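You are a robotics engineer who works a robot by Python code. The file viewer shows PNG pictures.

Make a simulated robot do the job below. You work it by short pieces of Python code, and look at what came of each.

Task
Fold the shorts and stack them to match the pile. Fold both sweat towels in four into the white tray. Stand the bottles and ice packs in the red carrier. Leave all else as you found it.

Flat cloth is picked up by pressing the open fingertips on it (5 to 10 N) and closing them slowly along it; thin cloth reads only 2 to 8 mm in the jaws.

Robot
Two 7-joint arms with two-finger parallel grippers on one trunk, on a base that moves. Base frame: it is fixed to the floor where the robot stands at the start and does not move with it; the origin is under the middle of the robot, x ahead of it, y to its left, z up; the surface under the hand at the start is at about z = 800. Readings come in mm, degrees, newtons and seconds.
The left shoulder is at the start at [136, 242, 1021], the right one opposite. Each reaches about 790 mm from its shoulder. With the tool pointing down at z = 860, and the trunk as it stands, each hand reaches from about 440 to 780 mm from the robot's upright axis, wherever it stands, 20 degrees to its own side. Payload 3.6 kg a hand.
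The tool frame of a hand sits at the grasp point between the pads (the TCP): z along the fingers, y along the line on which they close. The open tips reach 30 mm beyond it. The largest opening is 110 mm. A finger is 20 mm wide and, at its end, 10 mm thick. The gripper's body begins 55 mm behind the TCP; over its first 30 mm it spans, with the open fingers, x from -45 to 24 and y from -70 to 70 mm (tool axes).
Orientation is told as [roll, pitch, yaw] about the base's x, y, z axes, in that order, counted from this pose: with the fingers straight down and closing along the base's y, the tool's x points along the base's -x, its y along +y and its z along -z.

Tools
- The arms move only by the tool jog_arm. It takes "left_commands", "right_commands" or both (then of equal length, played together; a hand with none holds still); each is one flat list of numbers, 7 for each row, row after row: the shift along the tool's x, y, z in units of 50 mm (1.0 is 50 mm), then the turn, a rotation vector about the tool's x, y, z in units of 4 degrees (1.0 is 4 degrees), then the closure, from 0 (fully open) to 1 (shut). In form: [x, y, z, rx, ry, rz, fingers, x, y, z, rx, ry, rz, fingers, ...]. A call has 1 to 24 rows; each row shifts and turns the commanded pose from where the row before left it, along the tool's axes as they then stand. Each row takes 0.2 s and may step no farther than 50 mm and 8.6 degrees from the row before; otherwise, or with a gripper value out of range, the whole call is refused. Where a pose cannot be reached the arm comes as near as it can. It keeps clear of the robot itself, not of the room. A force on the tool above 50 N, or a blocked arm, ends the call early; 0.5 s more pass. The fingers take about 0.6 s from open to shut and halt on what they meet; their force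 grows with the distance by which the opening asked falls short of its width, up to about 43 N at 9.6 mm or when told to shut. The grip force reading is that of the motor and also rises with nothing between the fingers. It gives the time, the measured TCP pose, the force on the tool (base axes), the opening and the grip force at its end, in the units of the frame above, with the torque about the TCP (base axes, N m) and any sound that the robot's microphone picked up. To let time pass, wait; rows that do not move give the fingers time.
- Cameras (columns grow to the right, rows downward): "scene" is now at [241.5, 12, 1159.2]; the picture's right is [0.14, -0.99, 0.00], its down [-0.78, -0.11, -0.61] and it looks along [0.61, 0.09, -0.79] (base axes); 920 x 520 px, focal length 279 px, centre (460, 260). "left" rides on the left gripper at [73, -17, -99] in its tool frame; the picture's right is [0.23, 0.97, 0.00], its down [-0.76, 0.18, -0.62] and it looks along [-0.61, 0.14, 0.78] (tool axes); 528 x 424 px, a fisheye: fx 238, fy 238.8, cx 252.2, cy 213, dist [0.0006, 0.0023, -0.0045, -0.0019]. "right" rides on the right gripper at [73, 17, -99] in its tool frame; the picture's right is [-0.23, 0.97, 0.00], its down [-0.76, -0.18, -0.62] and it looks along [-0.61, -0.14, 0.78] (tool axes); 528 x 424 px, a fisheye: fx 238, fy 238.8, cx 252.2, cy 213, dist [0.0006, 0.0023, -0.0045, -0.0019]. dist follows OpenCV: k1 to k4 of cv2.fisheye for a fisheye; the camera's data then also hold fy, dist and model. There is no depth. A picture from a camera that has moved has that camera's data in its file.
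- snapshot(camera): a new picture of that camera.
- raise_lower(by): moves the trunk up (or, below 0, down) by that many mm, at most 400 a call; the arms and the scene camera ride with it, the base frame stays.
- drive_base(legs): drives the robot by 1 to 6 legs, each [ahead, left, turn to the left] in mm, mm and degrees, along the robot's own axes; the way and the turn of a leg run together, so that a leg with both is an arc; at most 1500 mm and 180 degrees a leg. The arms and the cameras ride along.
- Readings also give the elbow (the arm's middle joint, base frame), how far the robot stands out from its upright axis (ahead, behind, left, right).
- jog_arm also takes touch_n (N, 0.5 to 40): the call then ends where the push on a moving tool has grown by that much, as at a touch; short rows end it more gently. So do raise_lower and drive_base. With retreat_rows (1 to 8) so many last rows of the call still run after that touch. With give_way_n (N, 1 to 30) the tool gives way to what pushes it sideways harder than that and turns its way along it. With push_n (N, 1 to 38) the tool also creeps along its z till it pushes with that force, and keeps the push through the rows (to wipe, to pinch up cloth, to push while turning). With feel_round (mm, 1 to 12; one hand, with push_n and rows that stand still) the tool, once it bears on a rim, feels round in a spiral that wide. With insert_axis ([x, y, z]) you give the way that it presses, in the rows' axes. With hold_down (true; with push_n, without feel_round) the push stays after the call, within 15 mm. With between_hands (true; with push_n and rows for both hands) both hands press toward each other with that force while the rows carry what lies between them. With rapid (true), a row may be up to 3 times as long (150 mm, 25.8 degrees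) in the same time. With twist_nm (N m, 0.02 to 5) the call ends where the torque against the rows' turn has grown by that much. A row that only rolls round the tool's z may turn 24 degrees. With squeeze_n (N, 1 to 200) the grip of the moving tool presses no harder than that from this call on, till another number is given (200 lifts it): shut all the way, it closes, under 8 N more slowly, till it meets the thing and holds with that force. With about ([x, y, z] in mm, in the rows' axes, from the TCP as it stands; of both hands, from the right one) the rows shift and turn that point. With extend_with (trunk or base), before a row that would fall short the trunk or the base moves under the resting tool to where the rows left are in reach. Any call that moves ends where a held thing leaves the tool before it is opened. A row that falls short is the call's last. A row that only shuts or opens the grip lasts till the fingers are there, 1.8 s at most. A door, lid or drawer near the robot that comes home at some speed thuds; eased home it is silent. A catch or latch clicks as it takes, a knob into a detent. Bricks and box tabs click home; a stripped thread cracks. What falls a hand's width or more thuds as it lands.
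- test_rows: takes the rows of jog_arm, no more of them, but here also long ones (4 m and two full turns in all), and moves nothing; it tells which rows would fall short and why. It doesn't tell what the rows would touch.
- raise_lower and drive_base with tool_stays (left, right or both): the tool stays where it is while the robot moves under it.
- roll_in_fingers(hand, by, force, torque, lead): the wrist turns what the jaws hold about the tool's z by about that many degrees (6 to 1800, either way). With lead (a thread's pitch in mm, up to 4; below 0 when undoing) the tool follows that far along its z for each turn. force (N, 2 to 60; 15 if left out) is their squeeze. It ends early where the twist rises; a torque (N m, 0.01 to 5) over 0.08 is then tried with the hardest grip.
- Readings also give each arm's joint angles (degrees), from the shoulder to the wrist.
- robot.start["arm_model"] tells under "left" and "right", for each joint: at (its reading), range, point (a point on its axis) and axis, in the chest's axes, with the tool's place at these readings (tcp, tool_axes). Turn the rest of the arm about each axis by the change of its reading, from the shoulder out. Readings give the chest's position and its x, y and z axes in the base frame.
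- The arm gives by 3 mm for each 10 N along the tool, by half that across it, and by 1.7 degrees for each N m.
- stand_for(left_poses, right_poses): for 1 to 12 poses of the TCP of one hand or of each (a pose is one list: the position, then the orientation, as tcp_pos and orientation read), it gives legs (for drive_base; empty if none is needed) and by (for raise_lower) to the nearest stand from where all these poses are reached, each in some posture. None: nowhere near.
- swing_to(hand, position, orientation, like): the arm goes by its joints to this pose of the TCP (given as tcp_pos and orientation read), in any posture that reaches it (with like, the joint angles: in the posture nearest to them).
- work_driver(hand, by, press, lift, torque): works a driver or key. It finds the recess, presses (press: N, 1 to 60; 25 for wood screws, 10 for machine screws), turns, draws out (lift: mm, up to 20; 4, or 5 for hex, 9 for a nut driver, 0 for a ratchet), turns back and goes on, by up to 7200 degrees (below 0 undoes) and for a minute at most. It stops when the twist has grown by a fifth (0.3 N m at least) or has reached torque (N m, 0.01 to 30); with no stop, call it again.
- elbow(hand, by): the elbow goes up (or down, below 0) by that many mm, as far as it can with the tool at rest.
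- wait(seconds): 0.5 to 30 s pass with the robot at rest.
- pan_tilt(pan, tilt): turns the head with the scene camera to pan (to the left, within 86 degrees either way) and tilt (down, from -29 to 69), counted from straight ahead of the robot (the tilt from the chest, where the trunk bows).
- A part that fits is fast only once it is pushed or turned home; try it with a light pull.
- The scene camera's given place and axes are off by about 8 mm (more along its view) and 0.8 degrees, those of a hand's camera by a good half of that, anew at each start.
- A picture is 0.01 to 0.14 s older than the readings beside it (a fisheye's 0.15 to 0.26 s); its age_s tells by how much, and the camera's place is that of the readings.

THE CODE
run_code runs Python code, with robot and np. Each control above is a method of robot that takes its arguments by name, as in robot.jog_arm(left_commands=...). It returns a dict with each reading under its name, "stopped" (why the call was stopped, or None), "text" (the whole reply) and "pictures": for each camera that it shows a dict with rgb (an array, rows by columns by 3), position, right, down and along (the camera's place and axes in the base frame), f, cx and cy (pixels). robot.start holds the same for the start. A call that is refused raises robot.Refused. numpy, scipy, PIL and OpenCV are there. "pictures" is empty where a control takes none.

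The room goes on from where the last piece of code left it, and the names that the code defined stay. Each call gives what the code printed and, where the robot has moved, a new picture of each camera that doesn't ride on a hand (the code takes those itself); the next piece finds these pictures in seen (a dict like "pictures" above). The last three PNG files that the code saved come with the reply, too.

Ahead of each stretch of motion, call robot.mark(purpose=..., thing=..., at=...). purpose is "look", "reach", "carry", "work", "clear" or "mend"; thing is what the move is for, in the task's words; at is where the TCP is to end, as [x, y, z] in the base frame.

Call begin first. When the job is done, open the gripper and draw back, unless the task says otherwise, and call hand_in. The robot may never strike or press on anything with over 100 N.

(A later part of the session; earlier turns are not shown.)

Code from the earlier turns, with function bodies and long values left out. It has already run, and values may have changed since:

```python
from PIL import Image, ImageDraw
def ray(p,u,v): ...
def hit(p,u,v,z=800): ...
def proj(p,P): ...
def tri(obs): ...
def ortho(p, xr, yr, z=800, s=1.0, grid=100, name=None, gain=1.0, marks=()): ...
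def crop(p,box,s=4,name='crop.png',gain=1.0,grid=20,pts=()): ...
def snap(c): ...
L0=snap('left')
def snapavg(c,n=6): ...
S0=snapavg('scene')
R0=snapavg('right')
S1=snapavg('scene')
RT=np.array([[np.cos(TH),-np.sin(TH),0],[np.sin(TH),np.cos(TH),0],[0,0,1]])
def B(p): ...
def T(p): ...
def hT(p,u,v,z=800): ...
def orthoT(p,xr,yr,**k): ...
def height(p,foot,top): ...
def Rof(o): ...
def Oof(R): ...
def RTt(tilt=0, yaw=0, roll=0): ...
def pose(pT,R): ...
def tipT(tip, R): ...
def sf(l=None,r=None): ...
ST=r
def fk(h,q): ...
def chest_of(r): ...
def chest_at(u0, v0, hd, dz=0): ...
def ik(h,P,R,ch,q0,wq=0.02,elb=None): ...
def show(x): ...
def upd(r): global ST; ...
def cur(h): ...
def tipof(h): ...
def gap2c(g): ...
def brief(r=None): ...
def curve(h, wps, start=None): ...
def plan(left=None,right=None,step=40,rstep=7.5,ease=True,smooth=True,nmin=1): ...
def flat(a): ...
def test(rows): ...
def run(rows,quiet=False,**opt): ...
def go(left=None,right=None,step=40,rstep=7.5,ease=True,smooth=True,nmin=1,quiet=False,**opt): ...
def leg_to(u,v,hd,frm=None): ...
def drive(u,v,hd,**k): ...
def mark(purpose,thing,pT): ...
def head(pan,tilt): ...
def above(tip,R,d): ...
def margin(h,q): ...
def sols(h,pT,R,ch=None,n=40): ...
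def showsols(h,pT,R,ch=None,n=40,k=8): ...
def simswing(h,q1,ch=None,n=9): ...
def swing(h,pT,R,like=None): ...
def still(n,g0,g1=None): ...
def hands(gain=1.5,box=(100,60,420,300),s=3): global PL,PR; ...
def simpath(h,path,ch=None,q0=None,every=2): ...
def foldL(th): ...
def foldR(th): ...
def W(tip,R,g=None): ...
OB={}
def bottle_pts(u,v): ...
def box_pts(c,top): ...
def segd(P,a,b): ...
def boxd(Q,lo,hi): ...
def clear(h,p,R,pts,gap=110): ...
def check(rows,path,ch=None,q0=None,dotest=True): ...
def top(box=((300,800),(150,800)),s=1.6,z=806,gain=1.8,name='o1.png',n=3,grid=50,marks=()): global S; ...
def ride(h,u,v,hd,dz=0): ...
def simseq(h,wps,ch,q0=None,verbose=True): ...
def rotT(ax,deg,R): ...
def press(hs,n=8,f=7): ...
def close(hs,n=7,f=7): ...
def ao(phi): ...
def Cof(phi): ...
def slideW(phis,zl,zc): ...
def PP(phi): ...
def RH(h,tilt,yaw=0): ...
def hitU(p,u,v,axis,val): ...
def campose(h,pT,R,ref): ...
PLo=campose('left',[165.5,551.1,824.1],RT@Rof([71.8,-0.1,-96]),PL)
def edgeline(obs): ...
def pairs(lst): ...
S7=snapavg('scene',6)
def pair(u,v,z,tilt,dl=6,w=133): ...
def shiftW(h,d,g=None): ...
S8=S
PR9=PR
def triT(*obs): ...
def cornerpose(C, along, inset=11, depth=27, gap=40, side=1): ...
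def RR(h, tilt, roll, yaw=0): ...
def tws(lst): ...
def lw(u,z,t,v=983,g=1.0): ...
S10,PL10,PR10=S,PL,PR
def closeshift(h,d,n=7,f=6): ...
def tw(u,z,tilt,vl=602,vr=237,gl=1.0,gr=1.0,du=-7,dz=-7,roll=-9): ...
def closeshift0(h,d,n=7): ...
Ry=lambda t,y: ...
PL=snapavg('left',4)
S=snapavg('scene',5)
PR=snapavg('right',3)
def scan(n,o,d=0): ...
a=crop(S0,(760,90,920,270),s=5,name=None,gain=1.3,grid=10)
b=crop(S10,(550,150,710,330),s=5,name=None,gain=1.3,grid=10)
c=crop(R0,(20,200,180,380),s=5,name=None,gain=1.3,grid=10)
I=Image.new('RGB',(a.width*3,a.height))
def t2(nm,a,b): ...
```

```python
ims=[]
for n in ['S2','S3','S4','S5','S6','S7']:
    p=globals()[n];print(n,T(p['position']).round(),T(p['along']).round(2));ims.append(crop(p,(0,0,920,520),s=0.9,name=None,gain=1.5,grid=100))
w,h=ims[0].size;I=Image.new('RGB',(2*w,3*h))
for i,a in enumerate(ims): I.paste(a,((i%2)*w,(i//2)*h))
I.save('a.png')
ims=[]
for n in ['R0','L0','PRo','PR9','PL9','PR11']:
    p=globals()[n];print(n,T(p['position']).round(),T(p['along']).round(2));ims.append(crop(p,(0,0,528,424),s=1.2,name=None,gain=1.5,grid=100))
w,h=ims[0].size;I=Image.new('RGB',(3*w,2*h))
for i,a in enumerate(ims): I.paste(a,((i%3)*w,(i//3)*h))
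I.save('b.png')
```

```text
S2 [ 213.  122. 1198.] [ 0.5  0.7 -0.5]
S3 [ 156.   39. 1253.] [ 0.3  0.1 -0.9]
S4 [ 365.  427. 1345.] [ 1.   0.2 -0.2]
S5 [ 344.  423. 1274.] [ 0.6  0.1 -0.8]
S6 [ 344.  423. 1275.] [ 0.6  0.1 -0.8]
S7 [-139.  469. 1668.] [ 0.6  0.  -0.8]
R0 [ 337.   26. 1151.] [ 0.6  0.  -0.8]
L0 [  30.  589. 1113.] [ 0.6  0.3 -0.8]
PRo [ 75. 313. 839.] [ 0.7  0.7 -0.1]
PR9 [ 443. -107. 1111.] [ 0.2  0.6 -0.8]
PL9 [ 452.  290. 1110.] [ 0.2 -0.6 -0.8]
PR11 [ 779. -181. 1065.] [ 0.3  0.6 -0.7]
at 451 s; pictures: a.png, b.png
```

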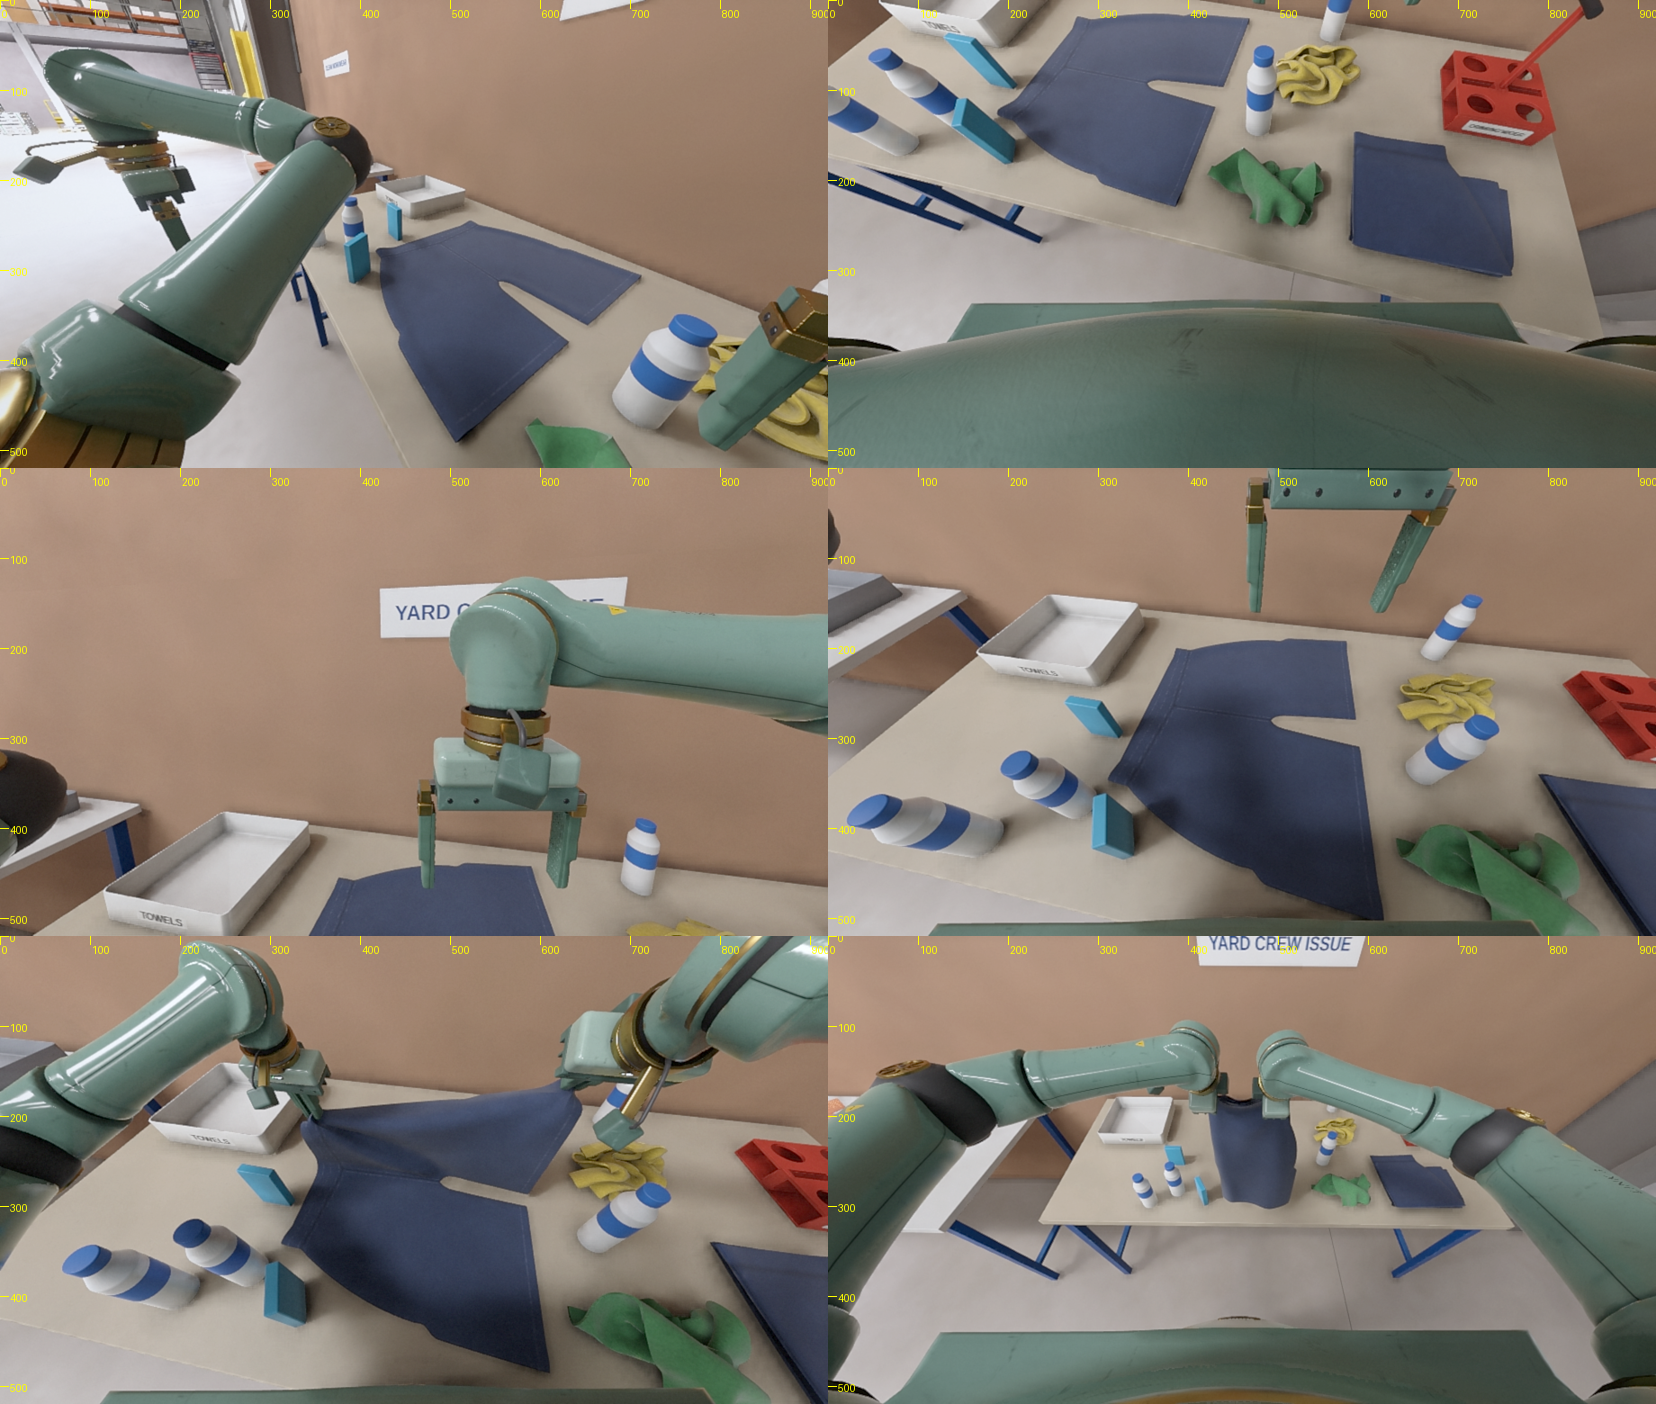

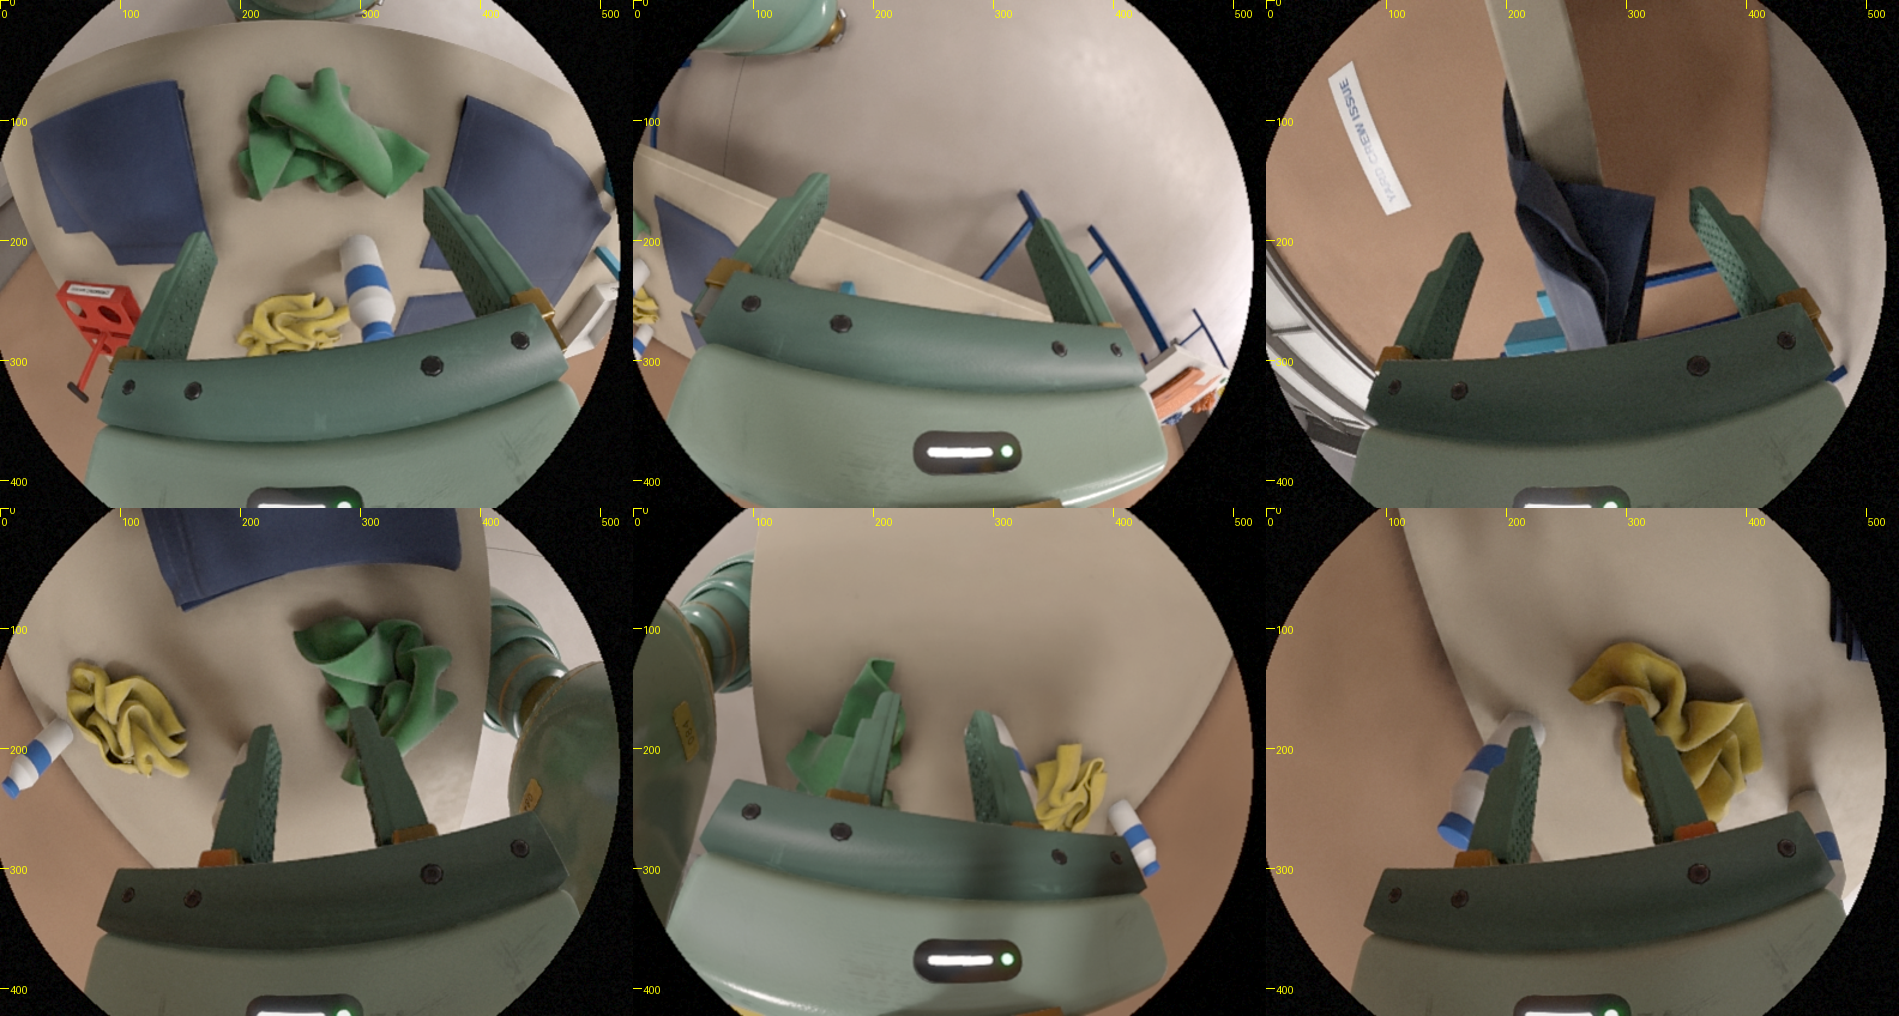

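```python
a=crop(L0,(30,0,210,70),s=8,name=None,gain=1.4,grid=10);b=crop(R0,(160,0,340,70),s=8,name=None,gain=1.4,grid=10);c=crop(PR9,(380,50,528,200),s=4,name=None,gain=1.4,grid=10)
I=Image.new('RGB',(a.width+c.width,a.height*2));I.paste(a,(0,0));I.paste(b,(0,a.height));I.paste(c,(a.width,0));I.save('a.png')
for z in (50,150,250):
    print(z,[hit(L0,*p,z).round()[:2].tolist() for p in [(176,25),(168,38),(150,42),(120,45),(90,44),(60,40),(168,5)]])
    print(z,[hit(R0,*p,z).round()[:2].tolist() for p in [(192,5),(200,17),(300,14),(318,5)]])
print([hT(S7,*p,0).round() for p in [(629,378),(646,358),(335,372)]])
```

```text
50 [[102.0, 225.0], [164.0, 199.0], [186.0, 118.0], [200.0, -34.0], [185.0, -212.0], [139.0, -428.0], [10.0, 171.0]]
50 [[29.0, -251.0], [99.0, -232.0], [183.0, 182.0], [146.0, 270.0]]
150 [[109.0, 257.0], [165.0, 234.0], [184.0, 160.0], [197.0, 22.0], [184.0, -139.0], [142.0, -335.0], [25.0, 208.0]]
150 [[57.0, -233.0], [120.0, -217.0], [196.0, 160.0], [163.0, 240.0]]
250 [[115.0, 289.0], [165.0, 268.0], [183.0, 202.0], [194.0, 78.0], [182.0, -66.0], [145.0, -241.0], [40.0, 245.0]]
250 [[84.0, -216.0], [141.0, -201.0], [210.0, 138.0], [180.0, 210.0]]
[array([ 317., -492.,    0.]), array([ 432., -635.,    0.]), array([ 338., 1196.,    0.])]
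at 451 s; pictures: none, as the robot has not moved
```

```python
for z in (907,):
    iBt=np.array([hT(S,*p,z) for p in [(479.3,300),(513.3,300.8),(514.3,308.7),(479,307.6)]]);iAt=np.array([hT(S,*p,z) for p in [(572.3,388.7),(579.6,384),(611,426),(603.5,431.6)]])
    print(iBt.round(1),iBt.mean(0),iAt.round(1),iAt.mean(0))
print([hT(S,*p,802).round(1) for p in [(476.3,331),(507,331.8),(555,404),(578,440)]])
print('PR iB',[hT(PR,*p,902).round(1) for p in [(266.3,168.8),(281,168),(274.3,213),(288,212.5)]],[hT(PR,*p,795).round(1) for p in [(272.5,134.5),(284,134.3)]])
print('b3',hT(S,458.3,412.2,967).round(),'b4',hT(S,525.8,371.5,967).round())
def clear(h,p,R,pts,gap=110):
    Rt=RT.T@R;best=(1e9,'')
    for n,P in OB.items():
        Q=(P-p)@Rt;sy=-17 if h=='left' else 17
        for nm,d in (('upper',segd(P,pts[1],pts[3])-50),('fore',segd(P,pts[3],pts[5])-46),('wrist',segd(P,pts[5],p-100*Rt[:,2])-44),('body',boxd(Q,(-46,-72,-115),(28,72,-55))),('motor',boxd(Q,(-78,-30,-150),(-40,30,-80))),('cam',boxd(Q,(58,sy-22,-135),(106,sy+22,-85))),('fing',boxd(Q,(-10,-gap/2-15,-55),(10,gap/2+15,30)))):
            if d.min()<best[0]: best=(round(float(d.min())),n+'/'+nm)
    return best
def handle_pts(u=794,v=-404.5):
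    P=[];a=np.linspace(0,2*np.pi,8,endpoint=False)
    for du in np.linspace(-38,38,9): P+=[[u+du,v+11*np.cos(t),1006+11*np.sin(t)] for t in a]
    for z in np.arange(860,1000,12): P+=[[u+8*np.cos(t),v+8*np.sin(t),z] for t in a]
    return np.array(P)
OB['handle']=handle_pts()
OB['carrier']=box_pts([(688,-308),(898,-310),(898,-500),(688,-498)],852)
OB['pile']=box_pts([(340,-95),(620,-95),(620,-405),(340,-405)],852)
print(OB.keys())
qL=np.array(ST['left_joint angles']);qR=np.array(ST['right_joint angles'])
def pose_eval(h,tip,R,ch,q0,gap=40):
    p=W(tip,R)[0];q=np.array(q0)
    for _ in range(4): q,e,a,pts=ik(h,B(p),R,ch,q,wq=0.05)
    print('  ',h,np.round(tip),q.round(),'err',round(e,1),'m',round(margin(h,q).min()),clear(h,p,R,pts,gap),'elb',pts[3].round(),'reach',round(np.linalg.norm(pts[5]-pts[1])));return q
for st in [(175,-180,-5,0),(175,-180,0,0),(175,-175,-8,0)]:
    print(st);ch=chest_at(*st)
    for dz in (0,90):
        pose_eval('left',(795,-365,878+dz),RR('left',0,-32),ch,qL);pose_eval('right',(795,-444,878+dz),RR('right',0,32),ch,qR)
    for dz in (0,70):
        pose_eval('left',(863,-361,945+dz),RTt(35,-55),ch,qL);pose_eval('right',(864,-449,945+dz),RTt(35,45),ch,qR)
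    pose_eval('left',(733,-361,945),RTt(30,-45),ch,qL);pose_eval('right',(734,-449,945),RTt(30,35),ch,qR)
```

```text
[[587.3 793.6 907. ]
 [585.6 725.8 907. ]
 [567.9 725.9 907. ]
 [570.3 794.9 907. ]] [577.8 760.1 907. ] [[422.  648.5 907. ]
 [429.3 634.6 907. ]
 [369.3 602.8 907. ]
 [362.  616.5 907. ]] [395.6 625.6 907. ]
[array([567.8, 795.4, 802. ]), array([566. , 726.5, 802. ]), array([419.3, 649.1, 802. ]), array([360.8, 620.1, 802. ])]
PR iB [array([573.5, 732.6, 902. ]), array([555.7, 734.2, 902. ]), array([576.3, 802.3, 902. ]), array([557.4, 803.8, 902. ])] [array([571.5, 729.7, 795. ]), array([553.3, 732.3, 795. ])]
b3 [378. 834. 967.] b4 [432. 734. 967.]
dict_keys(['b1', 'b2', 'b3', 'b4', 'iA', 'iB', 'tray', 'carrier', 'handle', 'pile'])
(175, -180, -5, 0)
   left [ 795 -365  878] [ 84. -12. -56.  34.  98. -87. -23.] err 0.0 m 11 (22, 'handle/motor') elb [ 572.  -64. 1059.] reach 591
   right [ 795 -444  878] [  81.   29.  -57.   51.  128. -109.  -43.] err 0.0 m 36 (22, 'handle/motor') elb [ 507. -586. 1050.] reach 567
   left [ 795 -365  968] [ 92. -11. -53.  37. 104. -97. -14.] err 0.0 m 12 (24, 'handle/fing') elb [ 580.  -62. 1101.] reach 587
   right [ 795 -444  968] [  90.   30.  -56.   53.  136. -120.  -32.] err 0.0 m 28 (24, 'handle/fing') elb [ 514. -591. 1091.] reach 563
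   left [ 863 -361  945] [ 91. -11. -61.  37.  85. -76.  13.] err 0.0 m 12 (23, 'handle/body') elb [ 579.  -63. 1094.] reach 588
   right [ 864 -449  945] [ 87.  35. -64.  65. 110. -82.  -2.] err 0.0 m 54 (15, 'handle/body') elb [ 498. -612. 1079.] reach 538
   left [ 863 -361 1015] [ 99. -13. -59.  34.  91. -83.  16.] err 0.0 m 10 (13, 'handle/fing') elb [ 579.  -69. 1135.] reach 591
   right [ 864 -449 1015] [ 95.  34. -63.  63. 115. -91.   3.] err 0.0 m 49 (14, 'handle/fing') elb [ 506. -608. 1114.] reach 542
   left [ 733 -361  945] [  82.   -3.  -64.   81.   81. -105.   65.] err 0.0 m 20 (52, 'handle/body') elb [ 580.  -20. 1041.] reach 494
   right [ 734 -449  945] [ 84.  55. -67. 107. 103. -85.  34.] err 0.0 m 37 (50, 'handle/body') elb [ 421. -689. 1084.] reach 405
(175, -180, 0, 0)
   left [ 795 -365  878] [ 94. -21. -90.  19. 132. -74. -37.] err 5.6 m 2 (22, 'handle/motor') elb [ 547.  -81. 1095.] reach 601
   right [ 795 -444  878] [  77.   39.  -55.   60.  130. -107.  -41.] err 0.0 m 34 (22, 'handle/motor') elb [ 510. -605. 1044.] reach 548
   left [ 795 -365  968] [103. -21. -89.  19. 140. -83. -30.] err 3.8 m 2 (24, 'handle/fing') elb [ 549.  -81. 1144.] reach 601
   right [ 795 -444  968] [  87.   40.  -55.   62.  138. -118.  -29.] err 0.0 m 26 (24, 'handle/fing') elb [ 518. -609. 1084.] reach 544
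   left [ 863 -361  945] [100. -21. -90.  21. 115. -63.   1.] err 5.2 m 2 (23, 'handle/body') elb [ 549.  -81. 1127.] reach 601
   right [ 864 -449  945] [ 85.  45. -62.  72. 110. -81.   0.] err 0.0 m 54 (15, 'handle/body') elb [ 503. -626. 1077.] reach 519
   left [ 863 -361 1015] [108. -21. -90.  21. 121. -69.   4.] err 6.4 m 2 (13, 'handle/fing') elb [ 548.  -81. 1164.] reach 601
   right [ 864 -449 1015] [ 93.  44. -62.  71. 115. -91.   6.] err 0.0 m 49 (14, 'handle/fing') elb [ 511. -622. 1109.] reach 522
   left [ 733 -361  945] [  83.  -10.  -65.   74.   79. -101.   59.] err 0.0 m 13 (52, 'handle/body') elb [ 559.  -25. 1048.] reach 516
   right [ 734 -449  945] [ 84.  64. -68. 112. 103. -82.  35.] err 0.0 m 32 (50, 'handle/body') elb [ 423. -696. 1096.] reach 385
(175, -175, -8, 0)
   left [ 795 -365  878] [ 82.  -6. -56.  43.  98. -88. -18.] err 0.0 m 17 (22, 'handle/motor') elb [ 585.  -50. 1045.] reach 580
   right [ 795 -444  878] [  84.   23.  -58.   43.  128. -110.  -47.] err 0.0 m 36 (22, 'handle/motor') elb [ 506. -567. 1058.] reach 580
   left [ 795 -365  968] [ 90.  -6. -53.  45. 104. -98.  -9.] err 0.0 m 17 (24, 'handle/fing') elb [ 595.  -49. 1089.] reach 576
   right [ 795 -444  968] [  92.   23.  -56.   45.  135. -121.  -35.] err 0.0 m 29 (24, 'handle/fing') elb [ 511. -573. 1099.] reach 577
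   left [ 863 -361  945] [ 89.  -5. -61.  45.  84. -79.  19.] err 0.0 m 18 (23, 'handle/body') elb [ 594.  -49. 1082.] reach 577
   right [ 864 -449  945] [ 89.  29. -64.  59. 110. -82.  -6.] err 0.0 m 52 (15, 'handle/body') elb [ 494. -597. 1083.] reach 552
   left [ 863 -361 1015] [ 97.  -7. -58.  42.  89. -86.  21.] err 0.0 m 16 (13, 'handle/fing') elb [ 596.  -56. 1123.] reach 581
   right [ 864 -449 1015] [ 96.  28. -63.  57. 115. -91.  -1.] err 0.0 m 49 (14, 'handle/fing') elb [ 501. -594. 1119.] reach 555
   left [ 733 -361  945] [  81.    0.  -64.   84.   82. -106.   68.] err 0.0 m 23 (52, 'handle/body') elb [ 592.  -18. 1038.] reach 485
   right [ 734 -449  945] [ 84.  50. -67. 103. 103. -86.  32.] err 0.0 m 41 (50, 'handle/body') elb [ 415. -681. 1079.] reach 418
at 451 s; pictures: none, as the robot has not moved
```

```python
OB['b3']=bottle_pts(378,832);OB['b4']=bottle_pts(431,734)
OB['iA']=box_pts(iAt[:,:2],907);OB['iB']=box_pts(iBt[:,:2],907)
st=(40,700,-10);ch=chest_at(*st,119)
sL=ride('left',*st);sR=ride('right',*st);print(sL[0].round(),sR[0].round())
RiB=RR('left',0,-32,-2);RiA=RTt(32,27)
keep={k:OB.pop(k) for k in ('iA','iB')}
simseq('left',[sL,W((577,756,950),RiB),W((577,750,874),RiB)],ch)
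simseq('right',[sR,W((385,600,990),RTt(25,45)),W((392,633,945),RiA),W((395,636,868),RiA)],ch)
OB.update(keep)
# clearance while riding
c0=ST['robot x, y, heading'];b0=T([c0[0],c0[1],0])
for s in (0.25,0.5,0.75,1):
    stt=(b0[0]+(st[0]-b0[0])*s,b0[1]+(st[1]-b0[1])*s,st[2]*s);chh=chest_at(*stt,119)
    for h,q in (('left',qL),('right',qR)):
        p,R=ride(h,*stt);qq,e,a,pts=ik(h,B(p),R,chh,q,wq=0.05);print(s,h,p.round(),clear(h,p,R,pts,30))
```

```text
[600. 743. 990.] [ 389.  471. 1058.]
  left 0 [578. 772. 975.] [ 55.  39. -53.  87. 110. -90. -20.] err 0.0 m 53 (86, 'b4/fing') elb [ 366. 1064. 1111.] wr [ 581.  872. 1137.]
  left 1 [578. 766. 899.] [ 49.  34. -53.  79. 103. -83. -30.] err 0.0 m 55 (62, 'b4/body') elb [ 354. 1045. 1078.] wr [ 581.  866. 1060.]
  right 0 [ 376.  591. 1017.] [ 70.  35. -81. 132.  86. -95.  68.] err 0.0 m 12 (107, 'b4/fing') elb [ 261.  253. 1153.] wr [ 319.  534. 1189.]
  right 1 [378. 626. 970.] [  60.   27.  -86.  130.   63. -102.   93.] err 0.0 m 12 (58, 'b4/fing') elb [ 261.  294. 1098.] wr [ 288.  580. 1132.]
  right 2 [381. 629. 893.] [ 53.  27. -91. 121.  48. -89.  86.] err 0.0 m 15 (50, 'b4/fing') elb [ 238.  299. 1066.] wr [ 291.  583. 1055.]
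0.25 left [687. 917. 990.] (94, 'tray/fing')
0.25 right [ 514.  619. 1058.] (117, 'b4/fing')
0.5 left [659. 859. 990.] (88, 'iB/fing')
0.5 right [ 473.  569. 1058.] (130, 'iA/fing')
0.75 left [630. 801. 990.] (50, 'iB/fing')
0.75 right [ 432.  520. 1058.] (141, 'iA/fing')
1 left [600. 743. 990.] (46, 'iB/fing')
1 right [ 389.  471. 1058.] (166, 'iA/fing')
at 451 s; pictures: none, as the robot has not moved
```

```python
mark('reach','ice packs',W((577,750,874),RiB)[0])
drive(40,700,-10)
g=gap2c(55)
rows,path=plan(left=[W((590,750,962),RR('left',6,-18,-3),g),W((577,755,945),RiB,g)],right=[W((382,585,990),RTt(22,48),g),W((391,633,945),RiA,g)],step=35,rstep=7)
keep={k:OB.pop(k) for k in ()}
if check(rows,path):
    run(rows); hands(1.3,(120,0,400,260),3.4)
```

```text
t=453.3 stop=None base=[ 43.5 700.4] hd=-10.0 chest z=1255.5
 left: tcp[601.9 742.9 989.2] tip[609.7 742.  960.2] o[ 15.2   0.  -96.1] F[ 0.3 -0.7  0.1] gap 22.3 gf 0.0 q[  71   29  -70   92   91 -110    7] el[ 420. 1005. 1145.]
 right: tcp[ 390.4  470.9 1057.6] tip[ 394.3  470.1 1027.9] o[-7.7  0.1 79.5] F[-0.6  0.   0.2] gap 30.1 gf 0.2 q[  88   45  -83  129  117 -115   30] el[ 250.  211. 1226.]
  left n 10 clear (33, 'iB/fing', 9) ik err 0.0 margin 51 q [ 55.  40. -53.  91. 109. -89. -18.] elb [ 373. 1071. 1105.]
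  right n 10 clear (33, 'iA/fing', 9) ik err 0.0 margin 9 q [  62.   27.  -87.  133.   63. -104.   96.] elb [ 271.  293. 1094.]
  every row is in reach
t=455.6 stop=None base=[ 43.4 700.4] hd=-10.0 chest z=1255.6
 left: tcp[577.1 770.9 970.7] tip[576.7 755.  945.3] o[  0.3 -32.1 -92. ] F[-0.1 -0.5  0.4] gap 54.2 gf 0.0 q[ 56  40 -53  91 108 -88 -18] el[ 372. 1073. 1106.]
 right: tcp[376.7 626.2 970.6] tip[390.9 633.4 945.2] o[ -0.1 -32.1  27. ] F[-0.7  0.   0. ] gap 55.2 gf 0.1 q[  63   27  -89  133   63 -103   97] el[ 274.  293. 1101.]
 left joints allow a turn about the tool's z of: [160.0, -200.0] | right joints allow a turn about the tool's z of: [120.0, -330.0]
at 456 s; pictures: scene, hands.png
```

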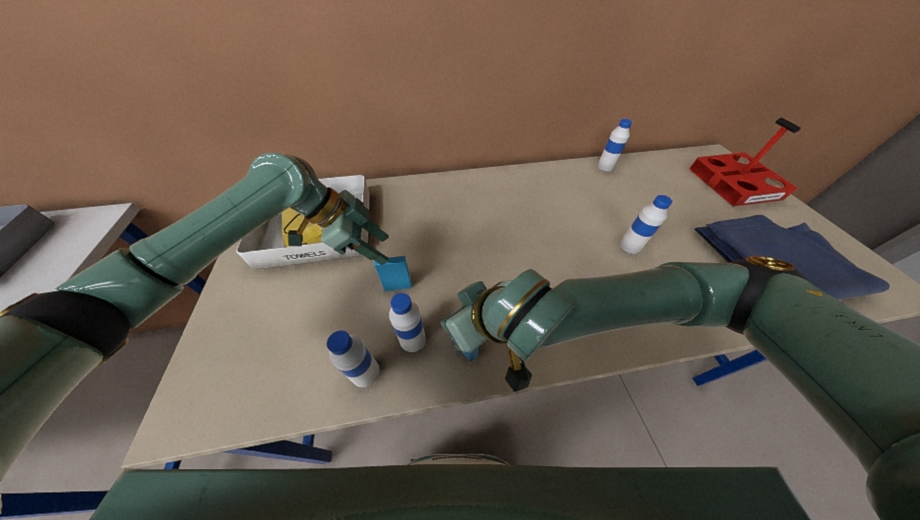

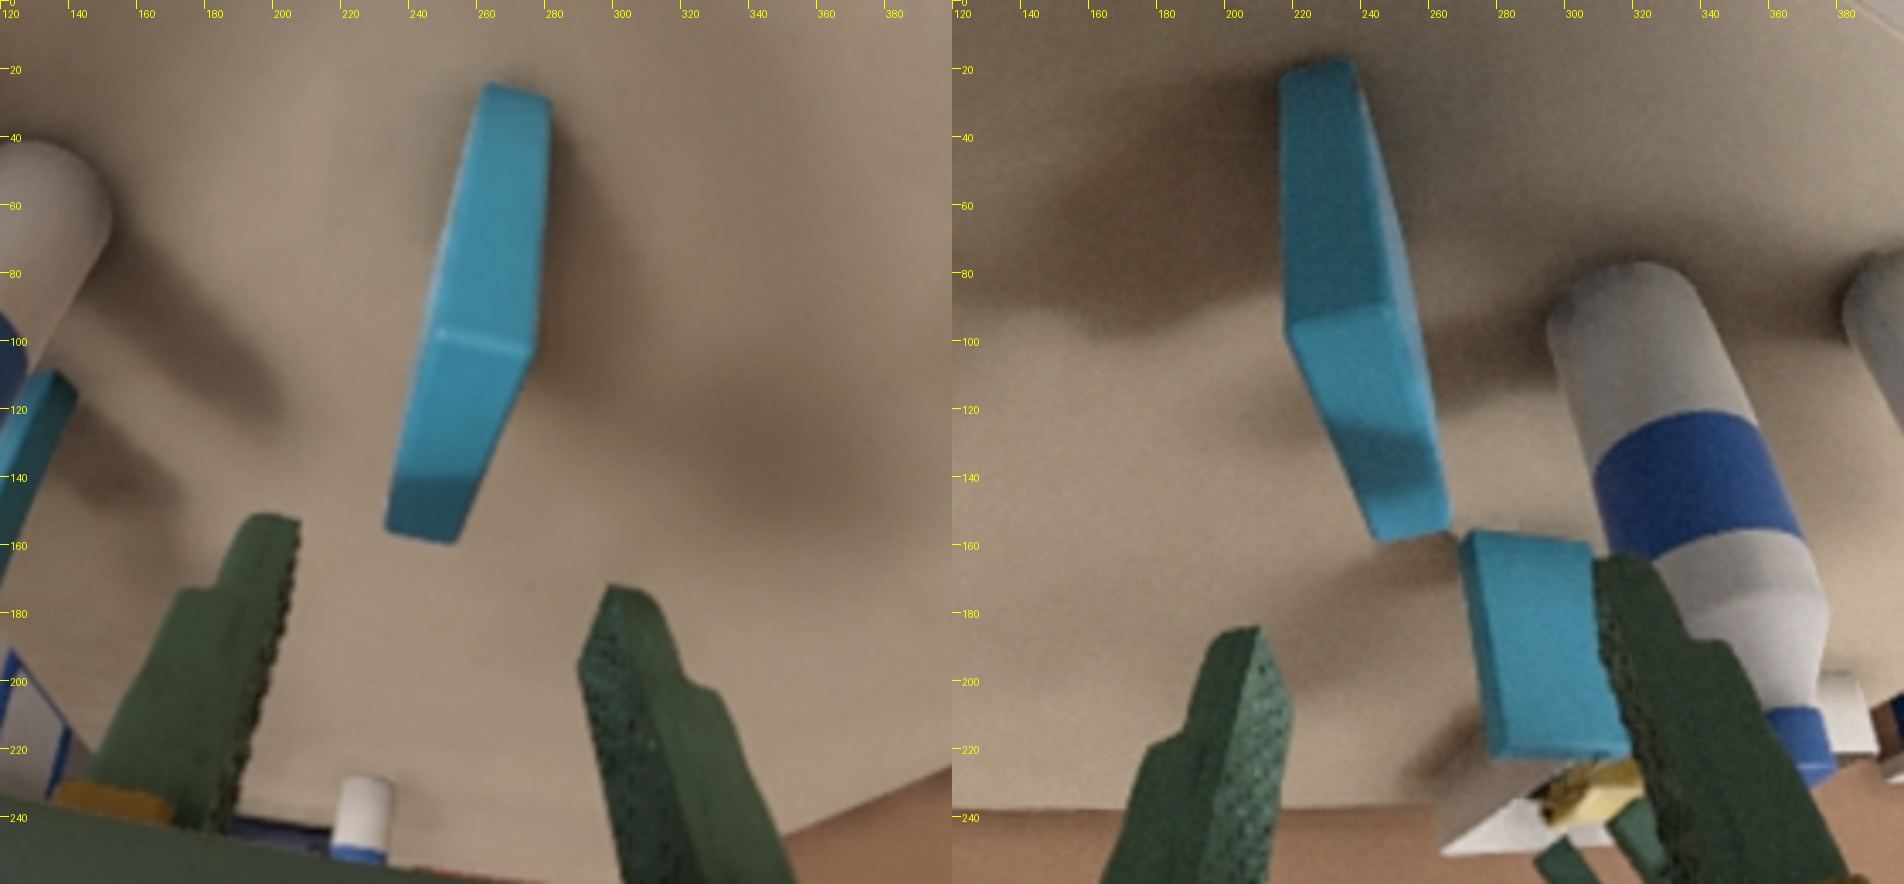

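```python
PLa,PRa=PL,PR
def toolpt(h,xyz):
    p,R=cur(h);return B(p)+R@np.array(xyz,float)
for h,P in (('left',PL),('right',PR)):
    gp=ST[h+'_finger_gap']
    print(h,[np.round(proj(P,toolpt(h,(x,s*gp/2,30))),1).tolist() for x in (10,-10) for s in (-1,1)])
crop(PL,(170,130,350,230),s=9,name='a.png',gain=1.4,grid=10,pts=[toolpt('left',(x,s*ST['left_finger_gap']/2,z)) for x in (10,-10) for s in (-1,1) for z in (30,0)])
crop(PR,(170,140,350,240),s=9,name='b.png',gain=1.4,grid=10,pts=[toolpt('right',(x,s*ST['right_finger_gap']/2,z)) for x in (10,-10) for s in (-1,1) for z in (30,0)])
```

```text
left [[212.9, 156.4], [299.2, 174.5], [208.5, 184.2], [289.3, 199.8]]
right [[205.2, 173.1], [293.4, 154.6], [215.1, 198.7], [297.7, 182.6]]
at 456 s; pictures: a.png, b.png
```

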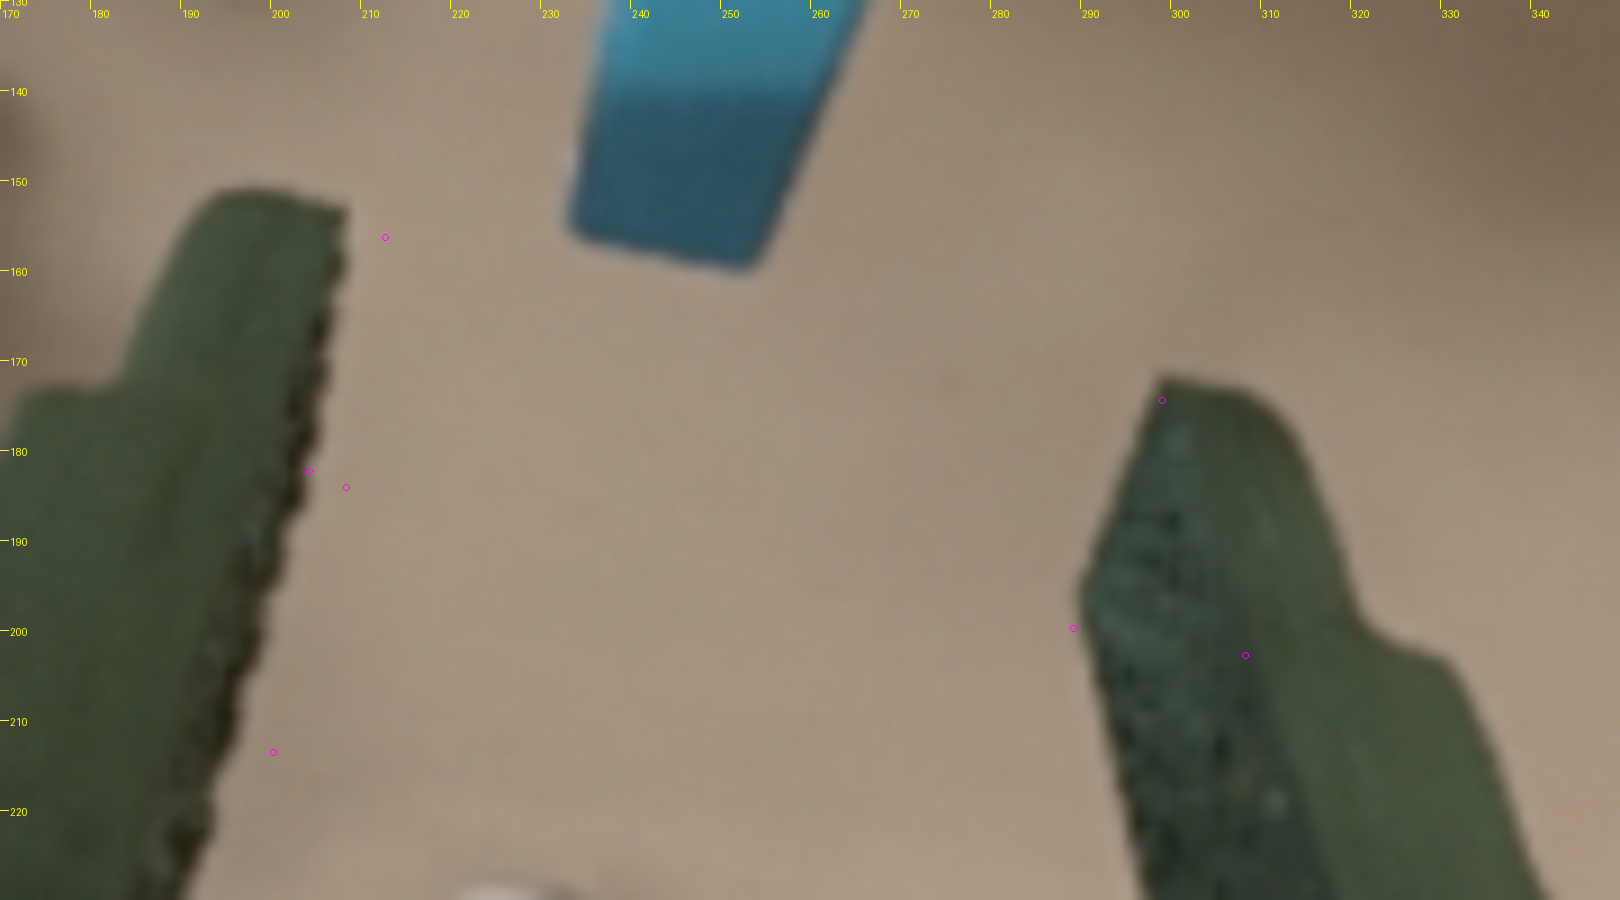

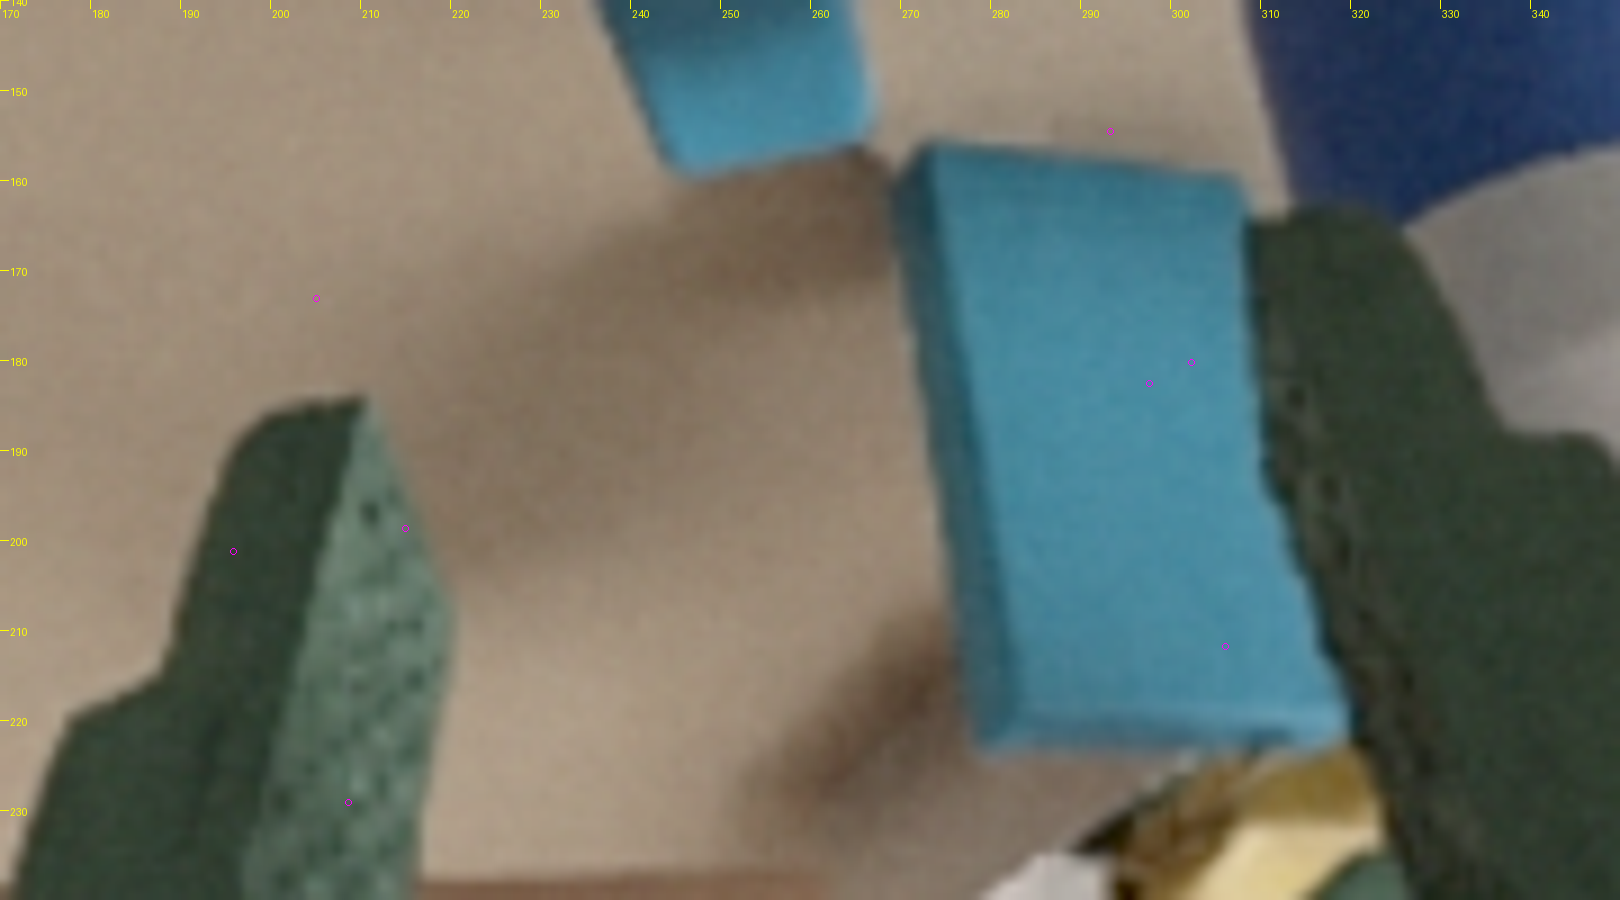

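```python
print(robot.start['left_finger_gap'],robot.start['right_finger_gap'])
def tiles(specs,name,s=8,hw=22,gain=1.5,cols=5):
    ims=[crop(p,(int(x)-hw,int(y)-hw,int(x)+hw,int(y)+hw),s=s,name=None,gain=gain,grid=10) for p,x,y in specs]
    w,h=ims[0].size;I=Image.new('RGB',(cols*w,-(-len(ims)//cols)*h))
    for i,a in enumerate(ims): I.paste(a,((i%cols)*w,(i//cols)*h))
    I.save(name)
tiles([(L0,160,146),(L0,340,182),(PL,86,228),(PL,409,274),(PL,98,253),(PL,174,270),(PL,356,291),(PL,403,291),(PL,58,277),(PL,427,317)],'a.png')
tiles([(R0,172,195),(R0,354,157),(PR,97,301),(PR,445,255),(PR,107,322),(PR,161,325),(PR,360,305),(PR,434,283),(PR,82,348),(PR,472,308)],'b.png')
```

```text
110.0 110.0
at 456 s; pictures: a.png, b.png
```

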